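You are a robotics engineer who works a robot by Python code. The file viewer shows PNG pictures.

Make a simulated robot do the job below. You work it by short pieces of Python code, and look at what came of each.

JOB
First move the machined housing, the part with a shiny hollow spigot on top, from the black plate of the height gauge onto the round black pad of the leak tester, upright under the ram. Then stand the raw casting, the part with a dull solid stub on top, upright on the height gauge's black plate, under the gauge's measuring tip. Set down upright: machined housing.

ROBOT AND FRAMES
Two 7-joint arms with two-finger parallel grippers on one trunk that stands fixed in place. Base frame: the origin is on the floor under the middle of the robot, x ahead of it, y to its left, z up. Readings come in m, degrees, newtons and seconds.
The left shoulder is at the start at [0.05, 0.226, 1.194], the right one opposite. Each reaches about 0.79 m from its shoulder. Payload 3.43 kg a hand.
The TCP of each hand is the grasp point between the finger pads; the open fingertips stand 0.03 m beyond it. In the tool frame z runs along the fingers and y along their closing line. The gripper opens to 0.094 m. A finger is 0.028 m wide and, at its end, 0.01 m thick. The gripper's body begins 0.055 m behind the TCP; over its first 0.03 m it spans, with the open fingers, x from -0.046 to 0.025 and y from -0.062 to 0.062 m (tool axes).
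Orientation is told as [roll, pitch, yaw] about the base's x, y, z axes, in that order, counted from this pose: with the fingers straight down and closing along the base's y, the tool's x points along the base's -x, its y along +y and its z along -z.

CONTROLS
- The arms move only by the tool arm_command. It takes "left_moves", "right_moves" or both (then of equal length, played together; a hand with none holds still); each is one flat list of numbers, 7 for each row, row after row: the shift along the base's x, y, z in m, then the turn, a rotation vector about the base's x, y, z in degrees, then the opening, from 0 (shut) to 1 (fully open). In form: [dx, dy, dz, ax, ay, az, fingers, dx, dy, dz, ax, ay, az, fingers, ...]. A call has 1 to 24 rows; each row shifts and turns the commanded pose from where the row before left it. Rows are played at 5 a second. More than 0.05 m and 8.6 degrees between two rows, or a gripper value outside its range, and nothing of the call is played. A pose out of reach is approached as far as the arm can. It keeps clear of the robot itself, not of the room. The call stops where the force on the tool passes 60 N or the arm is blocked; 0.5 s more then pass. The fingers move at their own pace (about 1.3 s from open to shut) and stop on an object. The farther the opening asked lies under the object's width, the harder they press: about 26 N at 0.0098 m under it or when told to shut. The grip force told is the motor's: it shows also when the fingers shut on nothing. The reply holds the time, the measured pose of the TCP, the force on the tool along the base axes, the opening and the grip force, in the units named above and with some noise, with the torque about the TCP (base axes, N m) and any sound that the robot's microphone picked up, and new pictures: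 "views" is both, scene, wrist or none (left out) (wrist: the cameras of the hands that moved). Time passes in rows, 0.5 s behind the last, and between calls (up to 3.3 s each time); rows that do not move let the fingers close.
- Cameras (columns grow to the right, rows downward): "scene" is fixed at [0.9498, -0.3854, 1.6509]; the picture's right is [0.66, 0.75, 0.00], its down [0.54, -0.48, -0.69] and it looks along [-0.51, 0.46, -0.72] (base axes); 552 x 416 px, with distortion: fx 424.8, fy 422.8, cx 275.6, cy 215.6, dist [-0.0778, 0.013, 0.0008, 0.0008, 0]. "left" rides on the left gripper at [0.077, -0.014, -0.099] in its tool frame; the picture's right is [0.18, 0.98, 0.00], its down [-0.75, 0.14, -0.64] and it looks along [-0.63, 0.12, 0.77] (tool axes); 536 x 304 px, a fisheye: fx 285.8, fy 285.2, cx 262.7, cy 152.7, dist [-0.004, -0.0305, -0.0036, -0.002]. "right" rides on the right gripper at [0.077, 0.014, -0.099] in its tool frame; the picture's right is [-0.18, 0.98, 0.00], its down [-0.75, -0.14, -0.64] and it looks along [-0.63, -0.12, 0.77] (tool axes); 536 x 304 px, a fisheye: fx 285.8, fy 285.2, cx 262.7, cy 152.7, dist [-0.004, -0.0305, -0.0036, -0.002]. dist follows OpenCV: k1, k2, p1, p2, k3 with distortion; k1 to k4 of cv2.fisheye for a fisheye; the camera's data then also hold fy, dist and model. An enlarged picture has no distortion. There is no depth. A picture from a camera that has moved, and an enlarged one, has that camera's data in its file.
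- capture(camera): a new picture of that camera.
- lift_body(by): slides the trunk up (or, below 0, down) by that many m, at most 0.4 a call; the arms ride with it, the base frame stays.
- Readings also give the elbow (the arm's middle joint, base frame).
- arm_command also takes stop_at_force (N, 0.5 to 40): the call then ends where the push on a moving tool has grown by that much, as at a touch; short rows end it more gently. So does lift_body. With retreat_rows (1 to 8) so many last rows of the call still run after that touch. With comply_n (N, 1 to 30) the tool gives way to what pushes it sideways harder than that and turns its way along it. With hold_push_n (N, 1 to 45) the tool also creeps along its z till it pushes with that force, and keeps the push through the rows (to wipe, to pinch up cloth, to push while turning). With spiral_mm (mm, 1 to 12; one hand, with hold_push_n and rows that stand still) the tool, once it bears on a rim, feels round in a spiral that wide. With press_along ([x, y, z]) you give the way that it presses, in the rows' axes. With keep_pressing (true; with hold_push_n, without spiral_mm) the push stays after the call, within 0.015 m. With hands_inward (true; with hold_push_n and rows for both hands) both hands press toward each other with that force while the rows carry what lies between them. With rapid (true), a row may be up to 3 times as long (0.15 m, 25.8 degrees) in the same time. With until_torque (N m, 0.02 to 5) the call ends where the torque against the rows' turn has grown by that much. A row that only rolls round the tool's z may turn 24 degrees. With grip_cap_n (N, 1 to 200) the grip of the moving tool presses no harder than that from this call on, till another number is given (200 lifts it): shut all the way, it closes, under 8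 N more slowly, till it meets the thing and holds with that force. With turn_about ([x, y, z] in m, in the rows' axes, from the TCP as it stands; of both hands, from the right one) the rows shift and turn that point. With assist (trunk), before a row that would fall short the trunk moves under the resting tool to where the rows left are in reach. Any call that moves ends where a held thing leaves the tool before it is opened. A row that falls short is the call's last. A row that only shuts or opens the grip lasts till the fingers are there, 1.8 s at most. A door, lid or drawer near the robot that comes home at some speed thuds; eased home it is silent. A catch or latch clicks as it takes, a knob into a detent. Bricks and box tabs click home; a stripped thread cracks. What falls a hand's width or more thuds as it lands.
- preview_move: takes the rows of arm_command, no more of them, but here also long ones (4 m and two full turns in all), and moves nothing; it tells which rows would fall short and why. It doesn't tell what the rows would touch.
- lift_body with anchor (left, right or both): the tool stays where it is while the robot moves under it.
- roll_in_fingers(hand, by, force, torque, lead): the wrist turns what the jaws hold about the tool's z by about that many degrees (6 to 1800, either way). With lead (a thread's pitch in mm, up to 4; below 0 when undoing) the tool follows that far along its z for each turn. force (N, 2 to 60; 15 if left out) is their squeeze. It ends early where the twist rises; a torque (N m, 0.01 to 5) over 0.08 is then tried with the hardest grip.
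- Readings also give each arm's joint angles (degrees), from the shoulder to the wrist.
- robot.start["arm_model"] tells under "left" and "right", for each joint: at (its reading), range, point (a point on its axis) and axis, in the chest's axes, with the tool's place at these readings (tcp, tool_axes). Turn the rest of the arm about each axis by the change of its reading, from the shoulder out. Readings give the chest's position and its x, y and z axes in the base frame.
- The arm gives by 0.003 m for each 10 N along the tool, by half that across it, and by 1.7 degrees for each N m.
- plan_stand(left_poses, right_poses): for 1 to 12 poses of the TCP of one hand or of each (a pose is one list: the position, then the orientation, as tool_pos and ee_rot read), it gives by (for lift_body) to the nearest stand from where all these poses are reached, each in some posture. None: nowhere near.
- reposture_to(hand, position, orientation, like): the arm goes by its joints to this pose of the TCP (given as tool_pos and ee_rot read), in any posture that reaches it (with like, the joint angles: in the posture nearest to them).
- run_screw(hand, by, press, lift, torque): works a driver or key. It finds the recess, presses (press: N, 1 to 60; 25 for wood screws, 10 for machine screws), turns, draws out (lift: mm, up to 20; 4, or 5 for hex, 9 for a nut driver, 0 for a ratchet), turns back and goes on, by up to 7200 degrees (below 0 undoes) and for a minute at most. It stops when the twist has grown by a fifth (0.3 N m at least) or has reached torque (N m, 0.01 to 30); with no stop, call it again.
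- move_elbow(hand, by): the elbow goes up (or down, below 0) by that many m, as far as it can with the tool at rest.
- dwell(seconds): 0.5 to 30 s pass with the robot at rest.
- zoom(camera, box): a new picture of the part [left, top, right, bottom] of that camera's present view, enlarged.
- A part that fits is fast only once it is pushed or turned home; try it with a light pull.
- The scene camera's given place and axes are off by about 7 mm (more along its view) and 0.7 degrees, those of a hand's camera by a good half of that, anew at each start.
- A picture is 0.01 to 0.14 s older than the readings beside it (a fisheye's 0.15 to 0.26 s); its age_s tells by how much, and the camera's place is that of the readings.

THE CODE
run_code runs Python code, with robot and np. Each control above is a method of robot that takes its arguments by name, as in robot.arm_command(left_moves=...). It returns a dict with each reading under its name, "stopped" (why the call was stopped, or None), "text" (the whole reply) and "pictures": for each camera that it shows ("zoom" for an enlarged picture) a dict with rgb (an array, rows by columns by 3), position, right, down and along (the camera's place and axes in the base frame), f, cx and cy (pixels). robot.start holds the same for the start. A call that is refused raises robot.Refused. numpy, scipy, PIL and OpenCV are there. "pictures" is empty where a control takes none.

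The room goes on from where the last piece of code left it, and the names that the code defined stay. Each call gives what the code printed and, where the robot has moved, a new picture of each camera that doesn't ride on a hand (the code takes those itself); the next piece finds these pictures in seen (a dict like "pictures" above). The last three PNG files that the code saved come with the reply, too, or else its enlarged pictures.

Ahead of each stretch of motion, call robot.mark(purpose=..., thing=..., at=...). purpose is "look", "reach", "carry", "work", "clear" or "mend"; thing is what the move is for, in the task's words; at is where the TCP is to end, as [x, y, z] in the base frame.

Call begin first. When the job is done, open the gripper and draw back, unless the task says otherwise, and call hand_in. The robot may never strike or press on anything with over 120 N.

Request:
begin()

```text
The code runs in /workdir/runs/start0.
time_s: 0.0
left_tool_pos: [0.3331, 0.2396, 1.1915]
left_ee_rot: [-0.1, 0.1, 0.0]
left_force: [-0.3, -0.1, 1.0]
left_moment: [0.0, 0.01, -0.01]
left_grip_width: 0.0942
left_finger_force: 0.1
left_joint angles: [-17.1, 130.2, 41.8, 118.6, -47.9, 86.5, -131.8]
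left_elbow: [0.1251, 0.4514, 1.3883]
right_tool_pos: [0.4801, -0.1138, 1.2375]
right_ee_rot: [0.0, 0.1, 0.0]
right_force: [0.2, -0.2, -0.2]
right_moment: [-0.01, 0.0, 0.02]
right_grip_width: 0.094
right_finger_force: 0.1
right_joint angles: [119.1, 23.4, -91.2, 73.9, -66.6, 106.9, -126.3]
right_elbow: [0.3014, -0.3283, 1.3341]
trunk travel left (down, up): [-0.222, 0.045]
chest position: [-0.0003, -0.0008, 1.1924]
chest axes: [[1.0, 0.0, 0.0], [0.0, 1.0, 0.0], [0.0, 0.0, 1.0]]
at 0 s; pictures: scene
```

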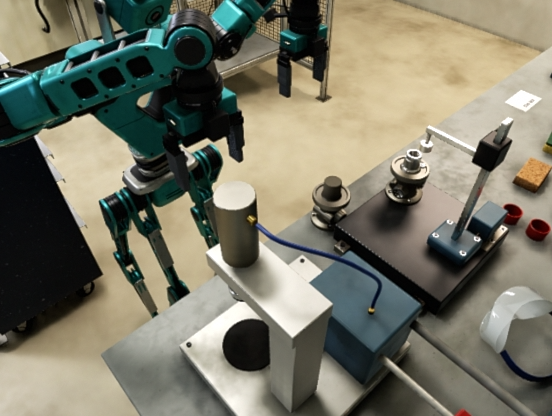

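```python
from PIL import Image
import cv2
print(robot.start.keys())
print(robot.start['arm_model'])
s=robot.start['pictures']['scene']
print({k:v for k,v in s.items() if k!='rgb'})
z1=robot.zoom(camera='scene',box=[295,110,455,240])
z2=robot.zoom(camera='scene',box=[160,170,400,416])
z3=robot.zoom(camera='scene',box=[330,90,552,330])
for i,z in enumerate([z1,z2,z3]):
    p=z['pictures']['zoom']; print({k:v for k,v in p.items() if k!='rgb'},p['rgb'].shape)
    Image.fromarray(p['rgb']).save(f'z{i}.png')
```

```text
dict_keys(['stopped', 'text', 'time_s', 'left_tool_pos', 'left_ee_rot', 'left_force', 'left_moment', 'left_grip_width', 'left_finger_force', 'left_joint angles', 'left_elbow', 'right_tool_pos', 'right_ee_rot', 'right_force', 'right_moment', 'right_grip_width', 'right_finger_force', 'right_joint angles', 'right_elbow', 'trunk travel left (down, up)', 'chest position', 'chest axes', 'pictures', 'arm_model'])
{'left': {'at': [-17.1, 130.19, 41.8, 118.6, -47.89, 86.51, -131.82], 'range': [[-66.0, 170.0], [-23.0, 147.0], [-147.0, 147.0], [2.0, 144.0], [-164.0, 164.0], [-115.0, 115.0], [-172.0, 172.0]], 'point': [[0.05, 0.1612, 0.0], [0.05, 0.2256, 0.0], [0.0673, 0.2952, 0.0562], [0.1249, 0.4491, 0.1927], [0.1991, 0.3885, 0.2004], [0.3323, 0.2399, 0.1883], [0.3324, 0.2398, 0.1333]], 'axis': [[0.0, -1.0, 0.0], [0.9558, 0.0, -0.294], [-0.1897, -0.7639, -0.6168], [0.4696, 0.4811, -0.7403], [-0.6662, 0.7433, 0.0605], [0.7447, 0.6674, 0.0003], [-0.0005, 0.0001, 1.0]], 'slides': [False, False, False, False, False, False, False], 'tcp': [0.3324, 0.2398, -0.0017], 'tool_axes': [[-1.0, -0.0008, -0.0005], [-0.0008, 1.0, -0.0001], [0.0005, -0.0001, -1.0]]}, 'right': {'at': [119.08, 23.39, -91.18, 73.85, -66.61, 106.93, -126.27], 'range': [[-66.0, 170.0], [-23.0, 147.0], [-147.0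, 147.0], [2.0, 144.0], [-164.0, 164.0], [-115.0, 115.0], [-172.0, 172.0]], 'point': [[0.05, -0.1612, 0.0], [0.05, -0.2256, 0.0], [0.1231, -0.2618, 0.0407], [0.3008, -0.3279, 0.139], [0.3675, -0.2681, 0.1741], [0.4806, -0.1139, 0.2325], [0.4807, -0.1139, 0.1775]], 'axis': [[0.0, -1.0, 0.0], [0.486, 0.0, -0.874], [0.8021, -0.397, 0.4461], [-0.4787, 0.0189, 0.8778], [0.5659, 0.771, 0.292], [-0.8061, 0.5917, -0.0001], [0.0006, 0.0006, -1.0]], 'slides': [False, False, False, False, False, False, False], 'tcp': [0.4807, -0.1138, 0.0425], 'tool_axes': [[-1.0, 0.0001, -0.0006], [0.0001, 1.0, 0.0006], [0.0006, 0.0006, -1.0]]}}
{'position': array([ 0.9498, -0.3854,  1.6509]), 'right': array([0.6642, 0.7476, 0.    ]), 'down': array([ 0.542 , -0.4815, -0.6888]), 'along': array([-0.5149,  0.4575, -0.725 ]), 'f': 424.8, 'cx': 275.6, 'cy': 215.6, 'fy': 422.8, 'dist': array([-0.0778,  0.013 ,  0.0008,  0.0008,  0.    ]), 'model': 'radial', 'age_s': 0.043}
{'position': array([ 0.9498, -0.3854,  1.6509]), 'right': array([0.6642, 0.7476, 0.    ]), 'down': array([ 0.542 , -0.4815, -0.6888]), 'along': array([-0.5149,  0.4575, -0.725 ]), 'f': 1333.0, 'cx': -41.2, 'cy': 339.4, 'age_s': 0.043} (417, 552, 3)
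{'position': array([ 0.9498, -0.3854,  1.6509]), 'right': array([0.6642, 0.7476, 0.    ]), 'down': array([ 0.542 , -0.4815, -0.6888]), 'along': array([-0.5149,  0.4575, -0.725 ]), 'f': 703.1, 'cx': 268.6, 'cy': 76.3, 'age_s': 0.043} (417, 552, 3)
{'position': array([ 0.9498, -0.3854,  1.6509]), 'right': array([0.6642, 0.7476, 0.    ]), 'down': array([ 0.542 , -0.4815, -0.6888]), 'along': array([-0.5149,  0.4575, -0.725 ]), 'f': 707.3, 'cx': 43.5, 'cy': 218.8, 'age_s': 0.043} (417, 552, 3)
at 0 s; pictures: z0.png, z1.png, z2.png
```

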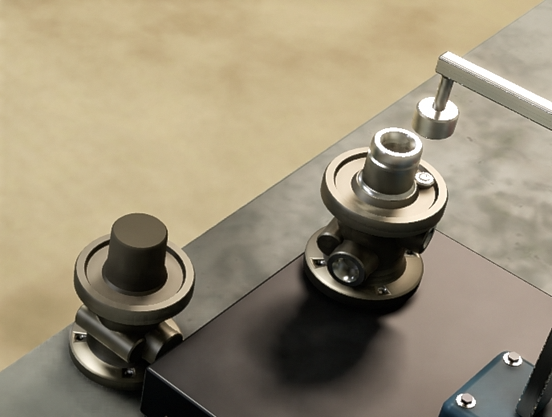

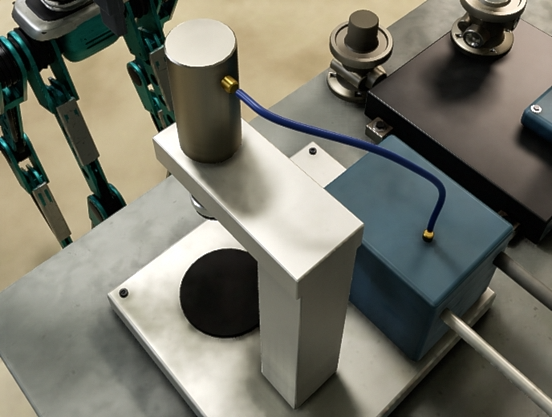

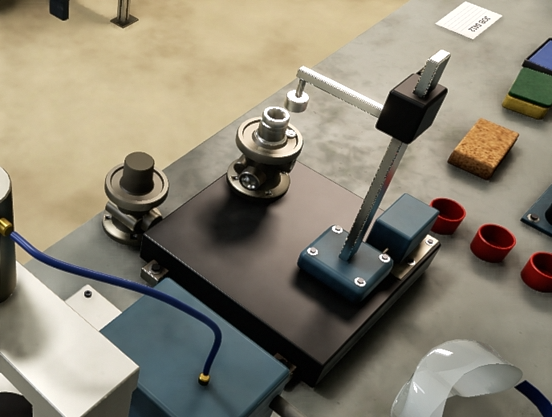

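```python
L0=robot.capture(camera='left')['pictures']['left']
R0=robot.capture(camera='right')['pictures']['right']
for n,p in (('L0',L0),('R0',R0)):
    print({k:v for k,v in p.items() if k!='rgb'},p['rgb'].shape)
    Image.fromarray(p['rgb']).resize((1072,608),Image.LANCZOS).save(n+'.png')
S0=robot.capture(camera='scene')['pictures']['scene']
Image.fromarray(S0['rgb']).resize((1104,832),Image.LANCZOS).save('S0.png')
```

```text
{'position': array([0.2555, 0.2256, 1.2926]), 'right': array([-1.843e-01,  9.829e-01, -2.000e-04]), 'down': array([0.7528, 0.1413, 0.6429]), 'along': array([ 0.6319,  0.1183, -0.766 ]), 'f': 285.8, 'cx': 262.7, 'cy': 152.7, 'fy': 285.2, 'dist': array([-0.004 , -0.0305, -0.0036, -0.002 ]), 'model': 'fisheye', 'age_s': 0.235} (304, 536, 3)
{'position': array([ 0.4029, -0.0996,  1.3354]), 'right': array([ 1.842e-01,  9.829e-01, -2.000e-04]), 'down': array([ 0.7529, -0.141 ,  0.6429]), 'along': array([ 0.6319, -0.1186, -0.766 ]), 'f': 285.8, 'cx': 262.7, 'cy': 152.7, 'fy': 285.2, 'dist': array([-0.004 , -0.0305, -0.0036, -0.002 ]), 'model': 'fisheye', 'age_s': 0.195} (304, 536, 3)
at 0 s; pictures: L0.png, R0.png, S0.png
```

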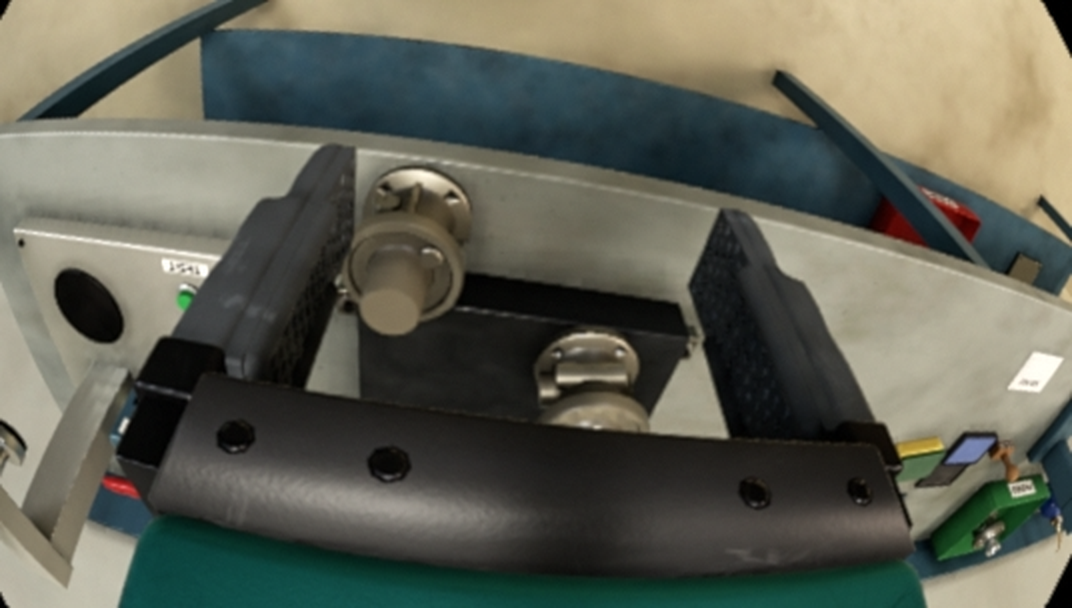

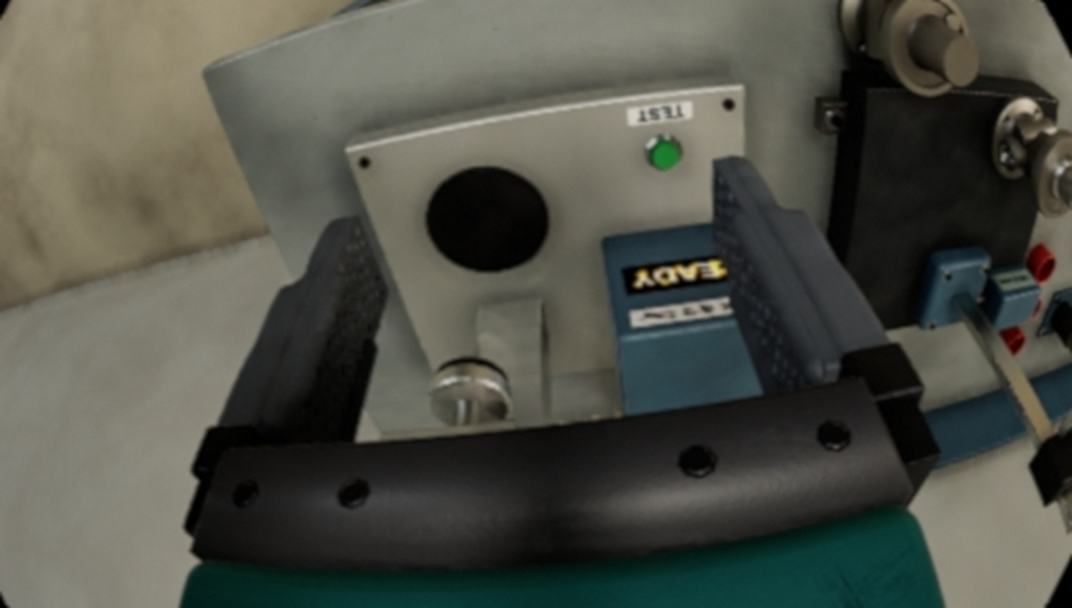

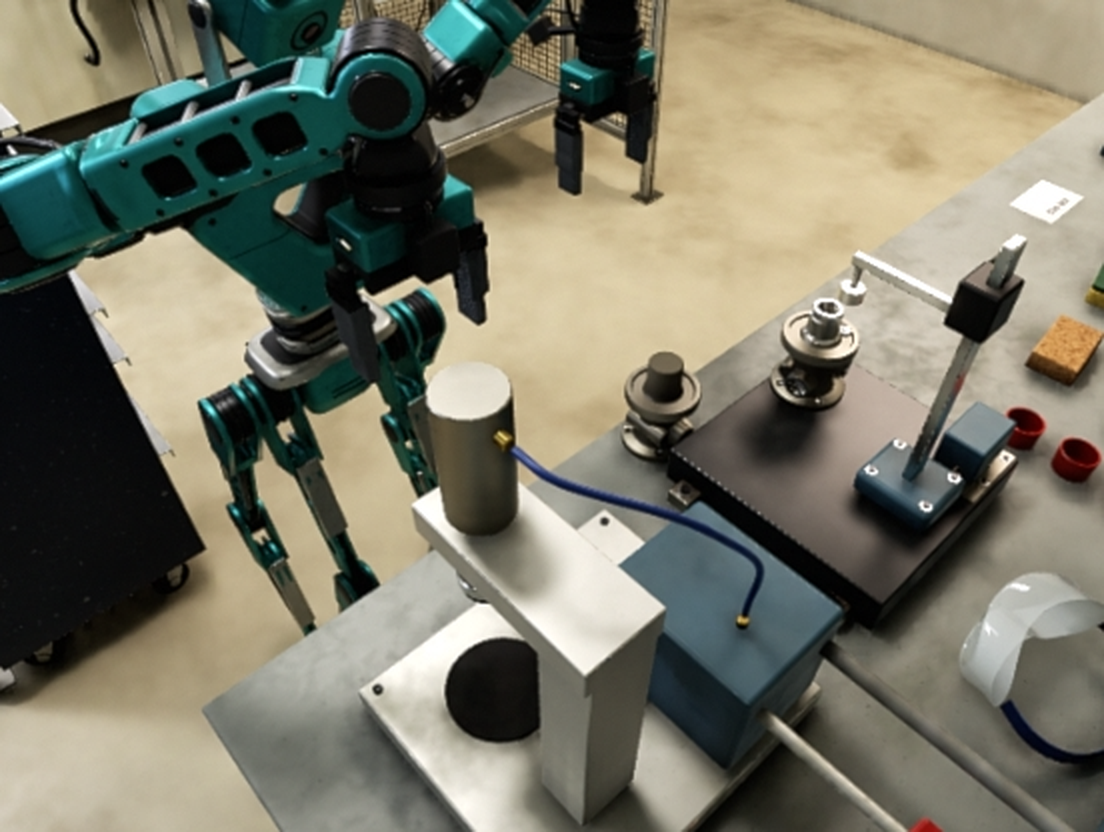

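```python
def ray(p,u,v):
    x=(u-p['cx'])/p['f']; y=(v-p['cy'])/p.get('fy',p['f'])
    m=p.get('model')
    if m=='radial':
        K=np.array([[p['f'],0,p['cx']],[0,p['fy'],p['cy']],[0,0,1]])
        x,y=cv2.undistortPoints(np.array([[[u,v]]],float),K,np.array(p['dist'],float))[0,0]
    elif m=='fisheye':
        td=np.hypot(x,y); k=p['dist']; t=td
        for _ in range(30):
            t-= (t*(1+k[0]*t**2+k[1]*t**4+k[2]*t**6+k[3]*t**8)-td)/(1+3*k[0]*t**2+5*k[1]*t**4+7*k[2]*t**6+9*k[3]*t**8)
        sc=np.tan(t)/td if td>1e-9 else 1
        x*=sc;y*=sc
    d=x*np.array(p['right'])+y*np.array(p['down'])+np.array(p['along'])
    return np.array(p['position'],float),d/np.linalg.norm(d)
def proj(p,P):
    P=np.atleast_2d(P)-np.array(p['position'])
    X=P@np.array(p['right']);Y=P@np.array(p['down']);Z=P@np.array(p['along'])
    m=p.get('model')
    if m=='fisheye':
        r=np.hypot(X,Y);t=np.arctan2(r,Z);k=p['dist']
        td=t*(1+k[0]*t**2+k[1]*t**4+k[2]*t**6+k[3]*t**8)
        x=X/r*td;y=Y/r*td
    else:
        x=X/Z;y=Y/Z
        if m=='radial':
            k1,k2,p1,p2,k3=p['dist'];r2=x*x+y*y;c=1+k1*r2+k2*r2**2+k3*r2**3
            x,y=x*c+2*p1*x*y+p2*(r2+2*x*x),y*c+p1*(r2+2*y*y)+2*p2*x*y
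    return np.stack([x*p['f']+p['cx'],y*p.get('fy',p['f'])+p['cy']],-1)
def tri(*obs):
    A=np.zeros((3,3));b=np.zeros(3);rs=[ray(*o) for o in obs]
    for o,d in rs:
        M=np.eye(3)-np.outer(d,d);A+=M;b+=M@o
    P=np.linalg.solve(A,b)
    return P.round(4),[round(float(np.linalg.norm(np.cross(P-o,d))),4) for o,d in rs]
def onz(p,u,v,z):
    o,d=ray(p,u,v);return (o+d*(z-o[2])/d[2]).round(4)
Z={}
def zm(name,cam,box,sc=2):
    p=robot.zoom(camera=cam,box=box)['pictures']['zoom'];Z[name]=p
    h,w=p['rgb'].shape[:2]
    Image.fromarray(p['rgb']).resize((w*sc,h*sc),Image.LANCZOS).save(name+'.png')
    print(name,p['rgb'].shape,{k:v for k,v in p.items() if k!='rgb'})
    return p
zm('sH','scene',[370,120,450,210])
zm('sC','scene',[295,165,375,245])
zm('sP','scene',[170,270,300,400])
```

```text
sH (417, 552, 3) {'position': array([ 0.9498, -0.3854,  1.6509]), 'right': array([0.6642, 0.7476, 0.    ]), 'down': array([ 0.542 , -0.4815, -0.6888]), 'along': array([-0.5149,  0.4575, -0.725 ]), 'f': 1925.6, 'cx': -340.4, 'cy': 442.9, 'age_s': 0.043}
sC (417, 552, 3) {'position': array([ 0.9498, -0.3854,  1.6509]), 'right': array([0.6642, 0.7476, 0.    ]), 'down': array([ 0.542 , -0.4815, -0.6888]), 'along': array([-0.5149,  0.4575, -0.725 ]), 'f': 2194.3, 'cx': -32.2, 'cy': 263.9, 'age_s': 0.043}
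sP (417, 552, 3) {'position': array([ 0.9498, -0.3854,  1.6509]), 'right': array([0.6642, 0.7476, 0.    ]), 'down': array([ 0.542 , -0.4815, -0.6888]), 'along': array([-0.5149,  0.4575, -0.725 ]), 'f': 1321.5, 'cx': 405.2, 'cy': -170.2, 'age_s': 0.043}
at 0 s; pictures: sH.png, sC.png, sP.png
```

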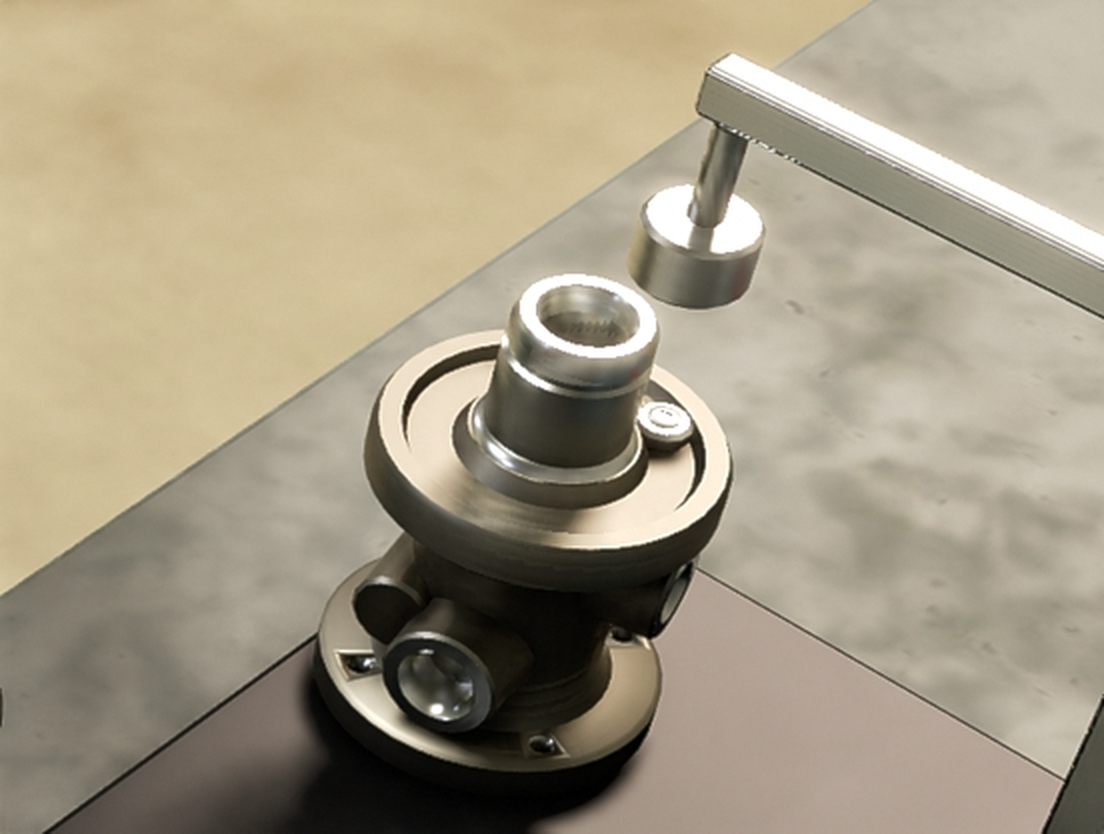

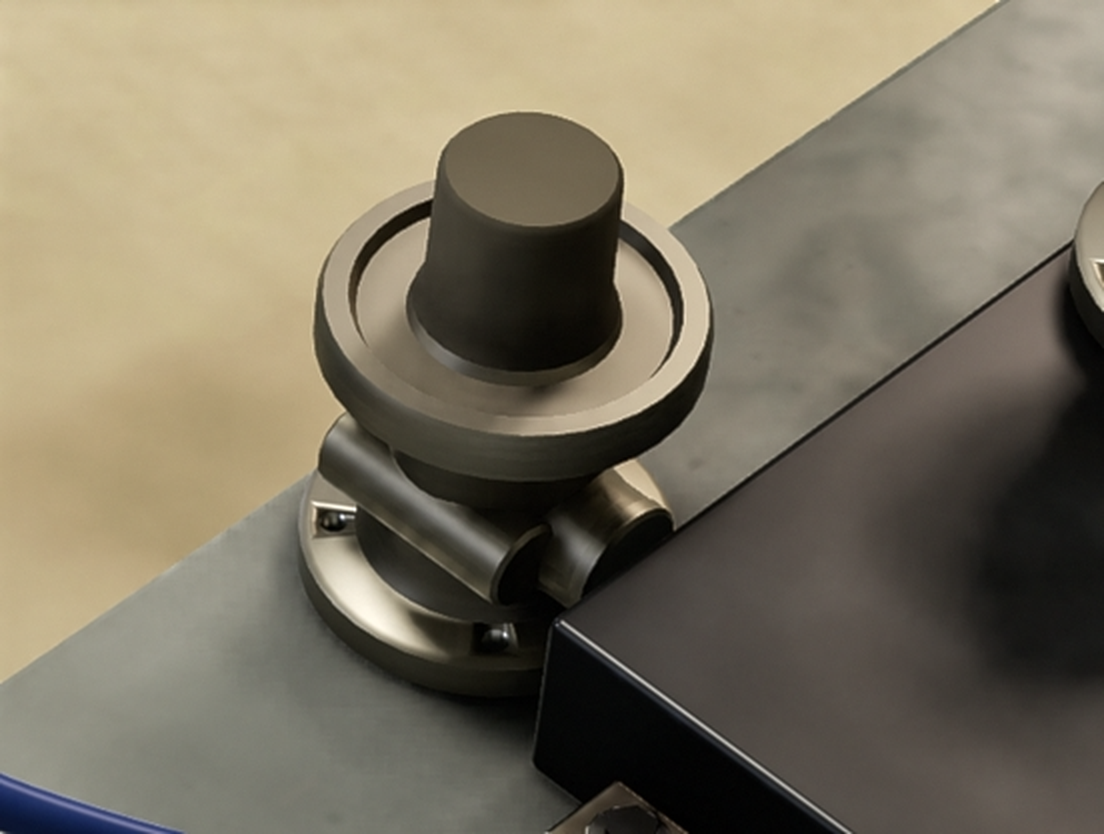

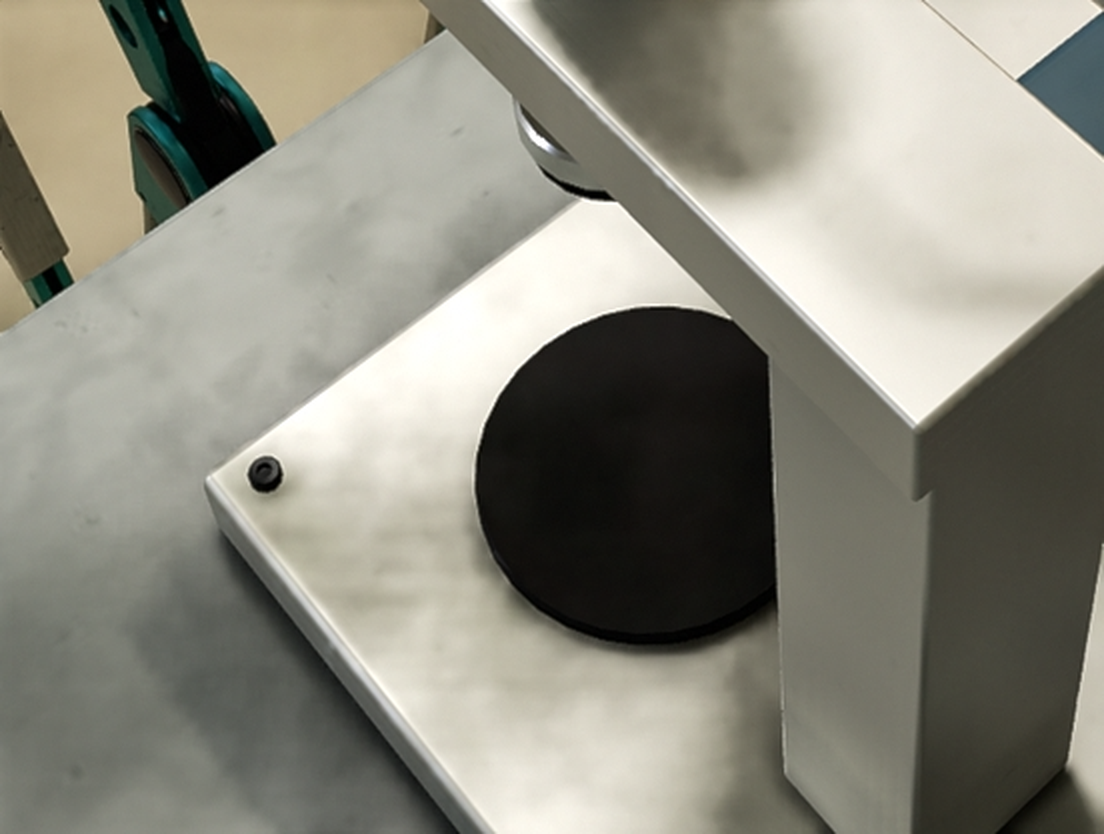

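```python
zm('lC','left',[150,70,360,220])
zm('rP','right',[160,35,385,225])
zm('rC','right',[400,0,536,130])
```

```text
lC (536, 536, 3) {'position': array([0.2555, 0.2256, 1.2926]), 'right': array([-1.843e-01,  9.829e-01, -2.000e-04]), 'down': array([0.7528, 0.1413, 0.6429]), 'along': array([ 0.6319,  0.1183, -0.766 ]), 'f': 673.2, 'cx': 289.5, 'cy': 288.5, 'age_s': 0.235}
rP (536, 536, 3) {'position': array([ 0.4029, -0.0996,  1.3354]), 'right': array([ 1.842e-01,  9.829e-01, -2.000e-04]), 'down': array([ 0.7529, -0.141 ,  0.6429]), 'along': array([ 0.6319, -0.1186, -0.766 ]), 'f': 600.8, 'cx': 241.3, 'cy': 326.4, 'age_s': 0.195}
rC (536, 536, 3) {'position': array([ 0.4029, -0.0996,  1.3354]), 'right': array([ 1.842e-01,  9.829e-01, -2.000e-04]), 'down': array([ 0.7529, -0.141 ,  0.6429]), 'along': array([ 0.6319, -0.1186, -0.766 ]), 'f': 260.5, 'cx': -22.9, 'cy': 558.5, 'age_s': 0.195}
at 0 s; pictures: lC.png, rP.png, rC.png
```

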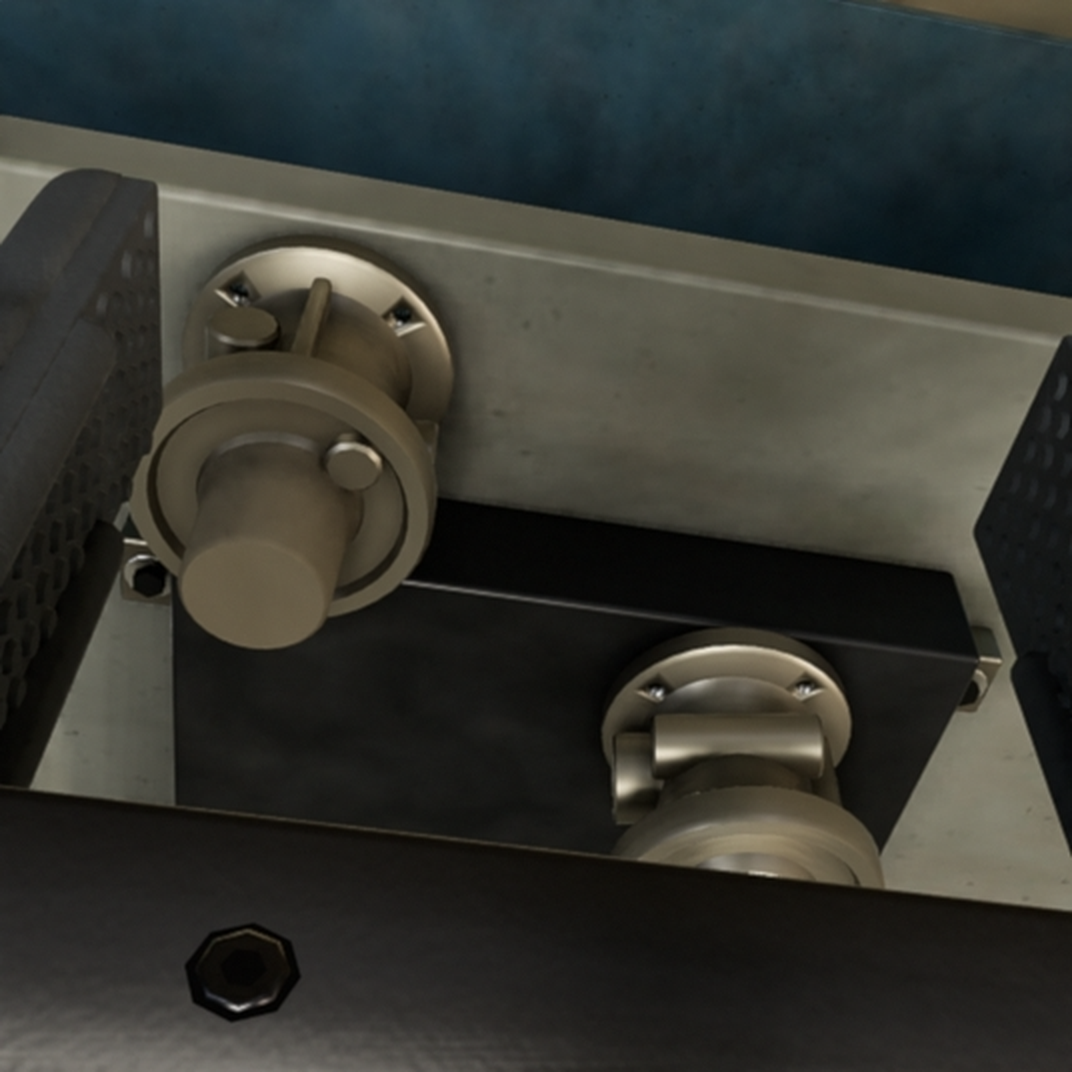

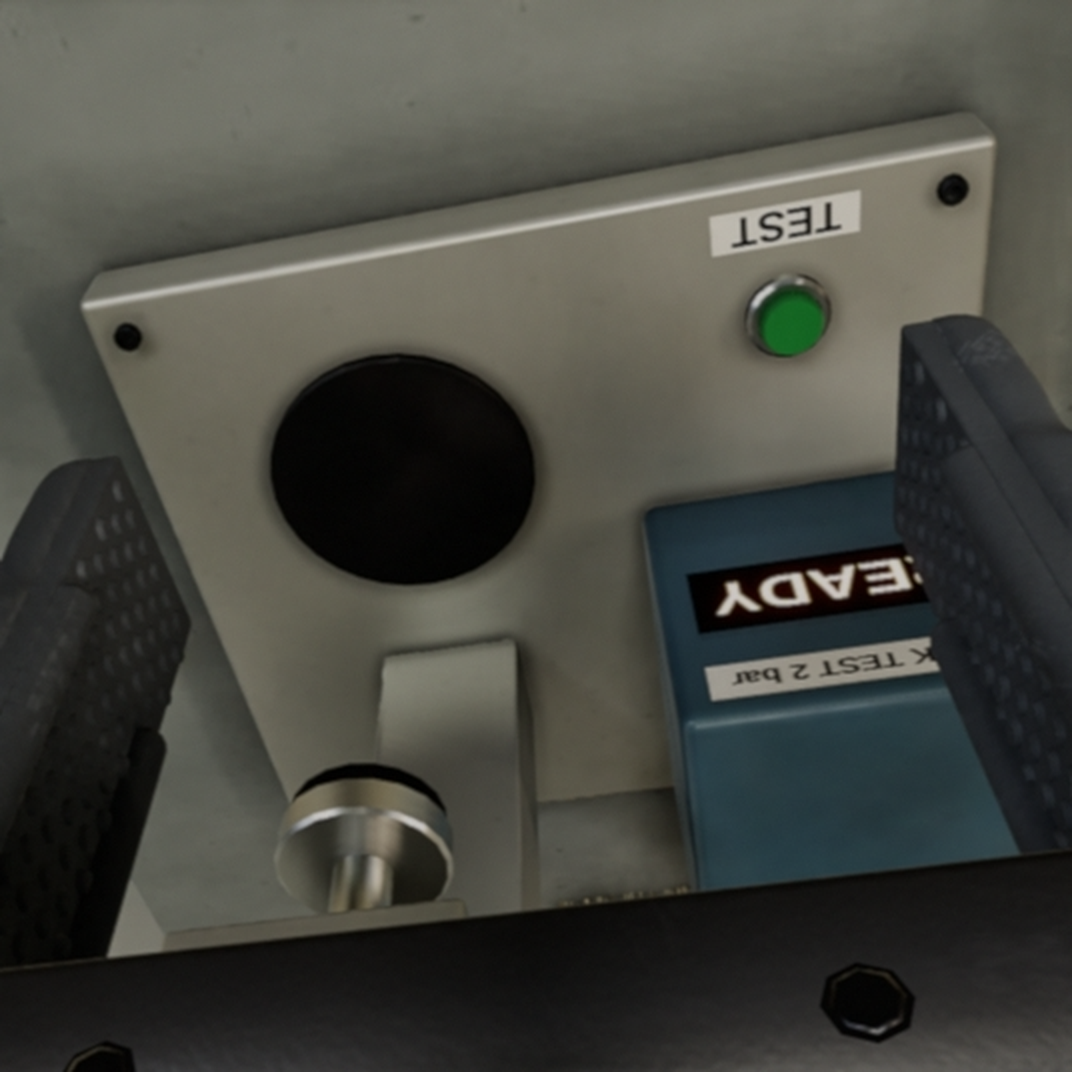

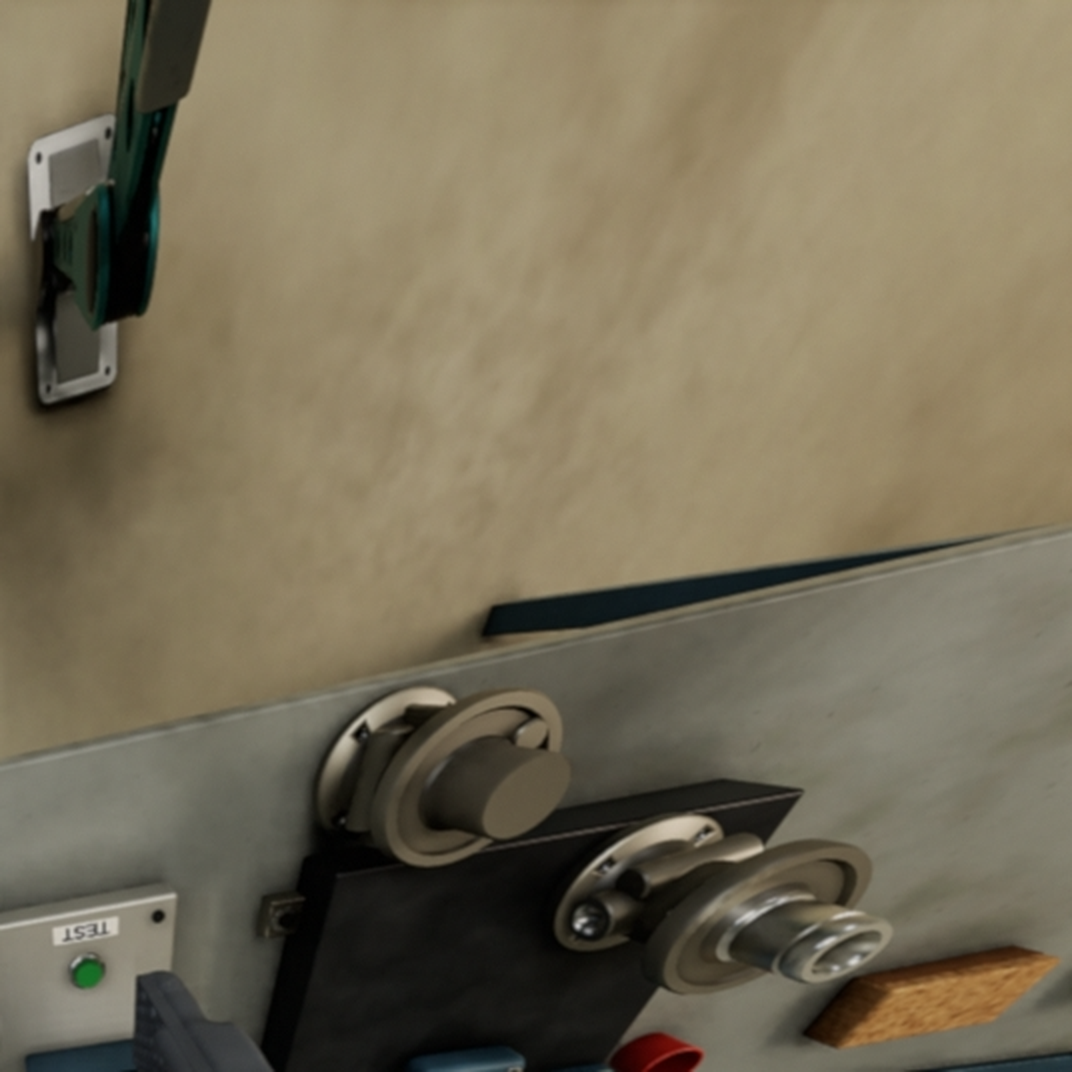

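```python
Z['S0']=S0;Z['L0']=L0;Z['R0']=R0
def o(n,u,v,sc=2): return (Z[n],(u+.5)/sc-.5,(v+.5)/sc-.5)
F={
'castTop':[('sC',531,168),('lC',254,593),('rC',528,793)],
'houseTop':[('sH',588,315),('rC',846,951)],
'boltA':[('sP',265,470),('rP',126,339)],
'boltB':[('S0',604,520),('rP',954,191),('rC',159,916)],
'cornerA':[('sP',207,481),('rP',82,306),('L0',15,230)],
'plateFR':[('sC',558,620),('rC',336,875)],
'plateFL':[('lC',978,660),('rC',802,791)],
'pad':[('sP',652,470),('rP',403,471),('L0',89,305)],
'tableCorner':[('S0',203,711),('R0',204,72)],
'clampBolt':[('S0',683,489),('lC',147,579),('rC',287,918)],
'castHole':[('sC',334,520),('lC',239,291),('rC',362,735)],
'houseHole':[('sH',360,662),('lC',655,691),('rC',607,867)],
}
for k,v in F.items(): print(k,*tri(*[o(*a) for a in v]))
```

```text
castTop [0.5032 0.1837 1.0177] [0.002, 0.0008, 0.0024]
houseTop [0.5969 0.3412 1.0681] [0.0008, 0.0008]
boltA [ 0.5713 -0.2646  0.9222] [0.0004, 0.0004]
boltB [0.5699 0.0293 0.9252] [0.0019, 0.0011, 0.0009]
cornerA [ 0.5589 -0.2789  0.9191] [0.0023, 0.0022, 0.0028]
plateFR [0.5567 0.1463 0.9413] [0.0005, 0.0005]
plateFL [0.5572 0.4278 0.9417] [0.0005, 0.0005]
pad [ 0.6458 -0.1792  0.9226] [0.0015, 0.002, 0.0022]
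tableCorner [ 0.4575 -0.4011  0.8805] [0.0009, 0.0009]
clampBolt [0.5929 0.1297 0.9187] [0.0018, 0.0006, 0.002]
castHole [0.4793 0.1583 0.9058] [0.0017, 0.0021, 0.0031]
houseHole [0.5779 0.3126 0.9578] [0.0016, 0.0003, 0.0015]
at 0 s; pictures: none, as the robot has not moved
```

```python
zm('sG','scene',[385,105,525,275])
zm('rG','right',[430,60,536,280])
zm('lP','left',[0,95,110,300])
```

```text
sG (417, 552, 3) {'position': array([ 0.9498, -0.3854,  1.6509]), 'right': array([0.6642, 0.7476, 0.    ]), 'down': array([ 0.542 , -0.4815, -0.6888]), 'along': array([-0.5149,  0.4575, -0.725 ]), 'f': 1007.0, 'cx': -159.4, 'cy': 272.1, 'age_s': 0.043}
rG (536, 536, 3) {'position': array([ 0.4029, -0.0996,  1.3354]), 'right': array([ 1.842e-01,  9.829e-01, -2.000e-04]), 'down': array([ 0.7529, -0.141 ,  0.6429]), 'along': array([ 0.6319, -0.1186, -0.766 ]), 'f': 196.6, 'cx': 114.2, 'cy': 114.2, 'age_s': 0.195}
lP (536, 536, 3) {'position': array([0.2555, 0.2256, 1.2926]), 'right': array([-1.843e-01,  9.829e-01, -2.000e-04]), 'down': array([0.7528, 0.1413, 0.6429]), 'along': array([ 0.6319,  0.1183, -0.766 ]), 'f': 217.6, 'cx': 466.5, 'cy': 69.1, 'age_s': 0.235}
at 0 s; pictures: sG.png, rG.png, lP.png
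```

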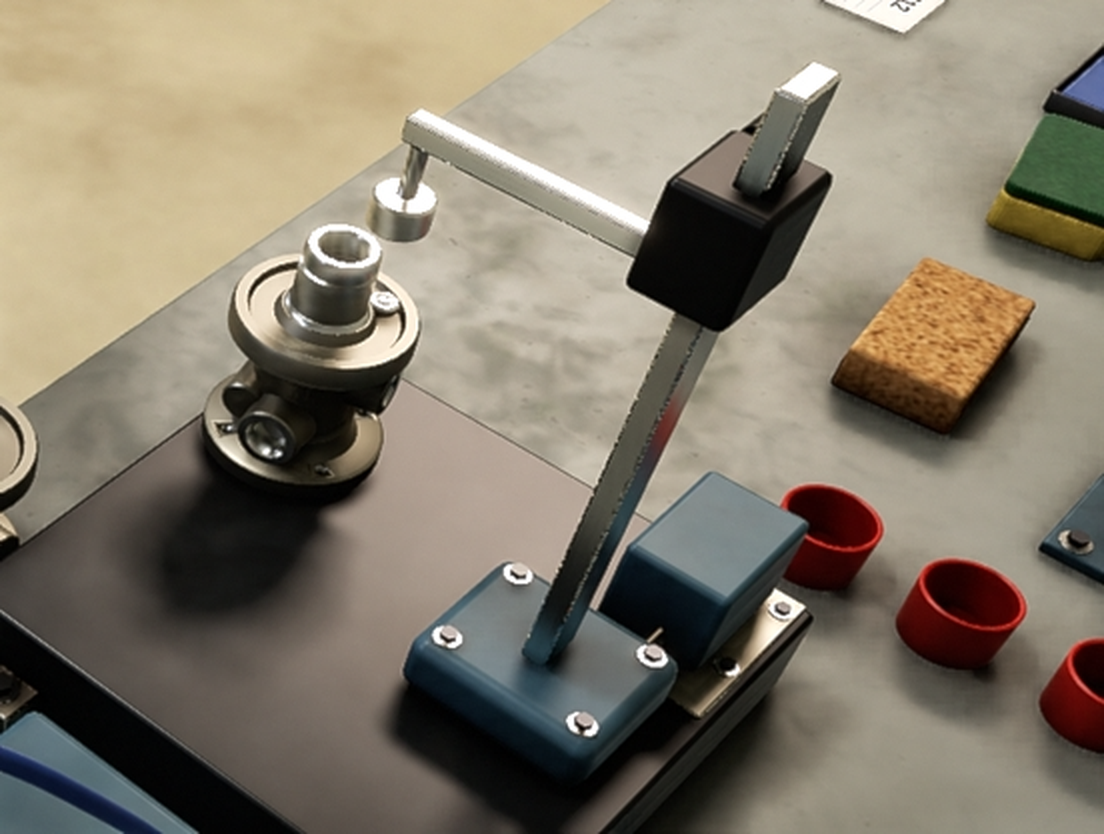

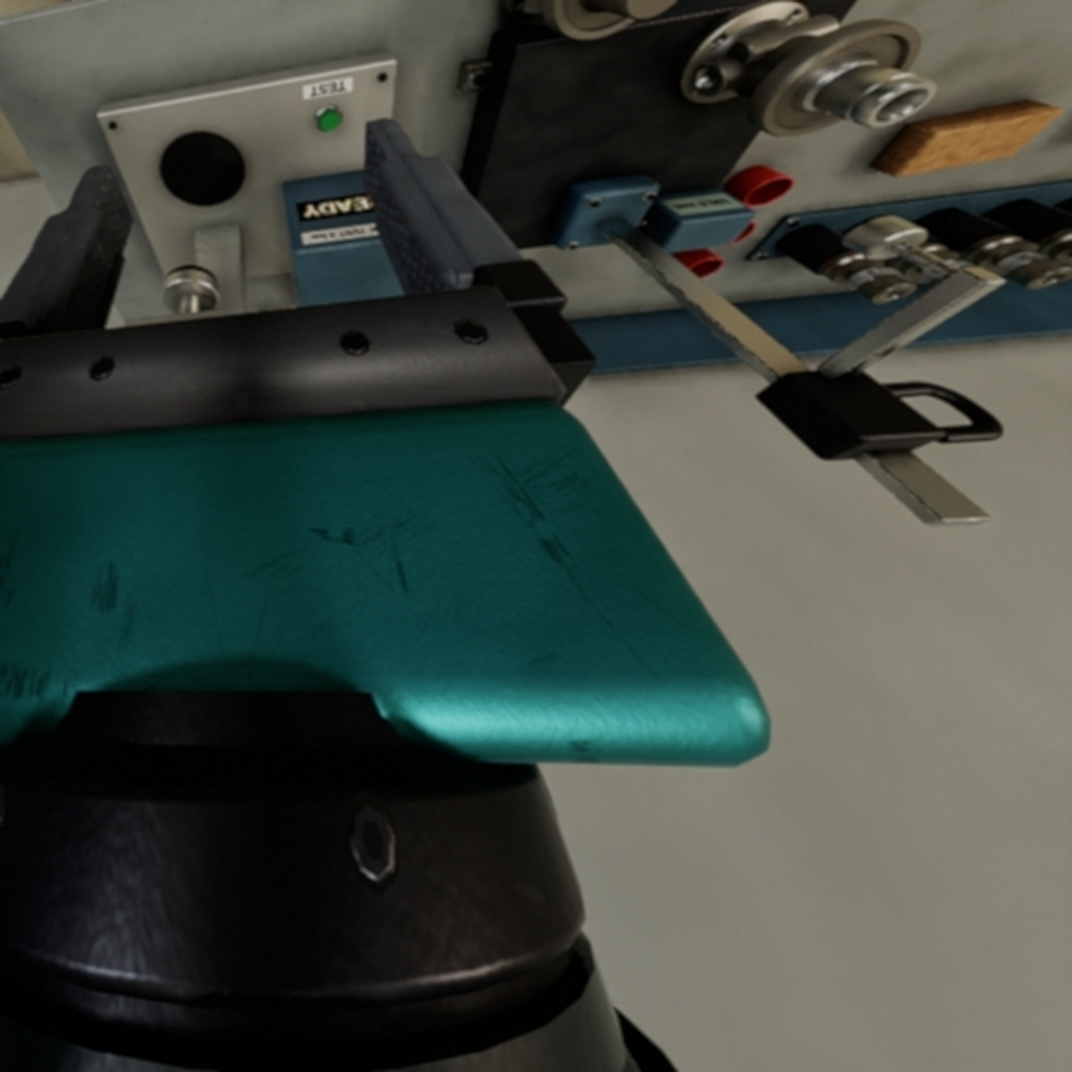

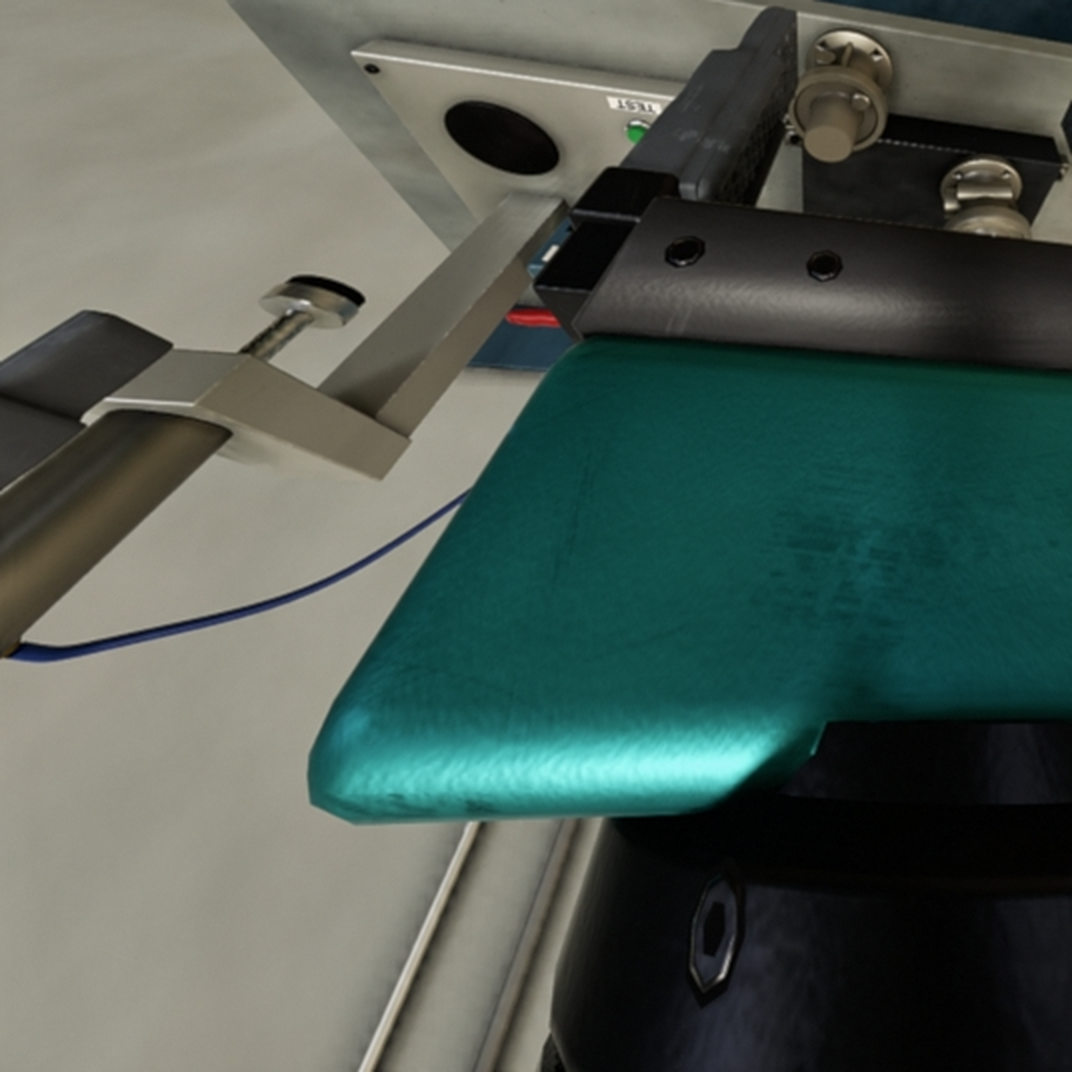

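```python
zm('rT','right',[520,110,536,190])
zm('rH','right',[490,45,536,115])
zm('lR','left',[0,190,30,260])
```

```text
rT (536, 536, 3) {'position': array([ 0.4029, -0.0996,  1.3354]), 'right': array([ 1.842e-01,  9.829e-01, -2.000e-04]), 'down': array([ 0.7529, -0.141 ,  0.6429]), 'along': array([ 0.6319, -0.1186, -0.766 ]), 'f': 1164.2, 'cx': -1424.5, 'cy': 286.7, 'age_s': 0.195}
rH (536, 536, 3) {'position': array([ 0.4029, -0.0996,  1.3354]), 'right': array([ 1.842e-01,  9.829e-01, -2.000e-04]), 'down': array([ 0.7529, -0.141 ,  0.6429]), 'along': array([ 0.6319, -0.1186, -0.766 ]), 'f': 733.4, 'cx': -776.9, 'cy': 591.5, 'age_s': 0.195}
lR (536, 536, 3) {'position': array([0.2555, 0.2256, 1.2926]), 'right': array([-1.843e-01,  9.829e-01, -2.000e-04]), 'down': array([0.7528, 0.1413, 0.6429]), 'along': array([ 0.6319,  0.1183, -0.766 ]), 'f': 1108.7, 'cx': 1760.1, 'cy': -190.8, 'age_s': 0.235}
at 0 s; pictures: rT.png, rH.png, lR.png
```

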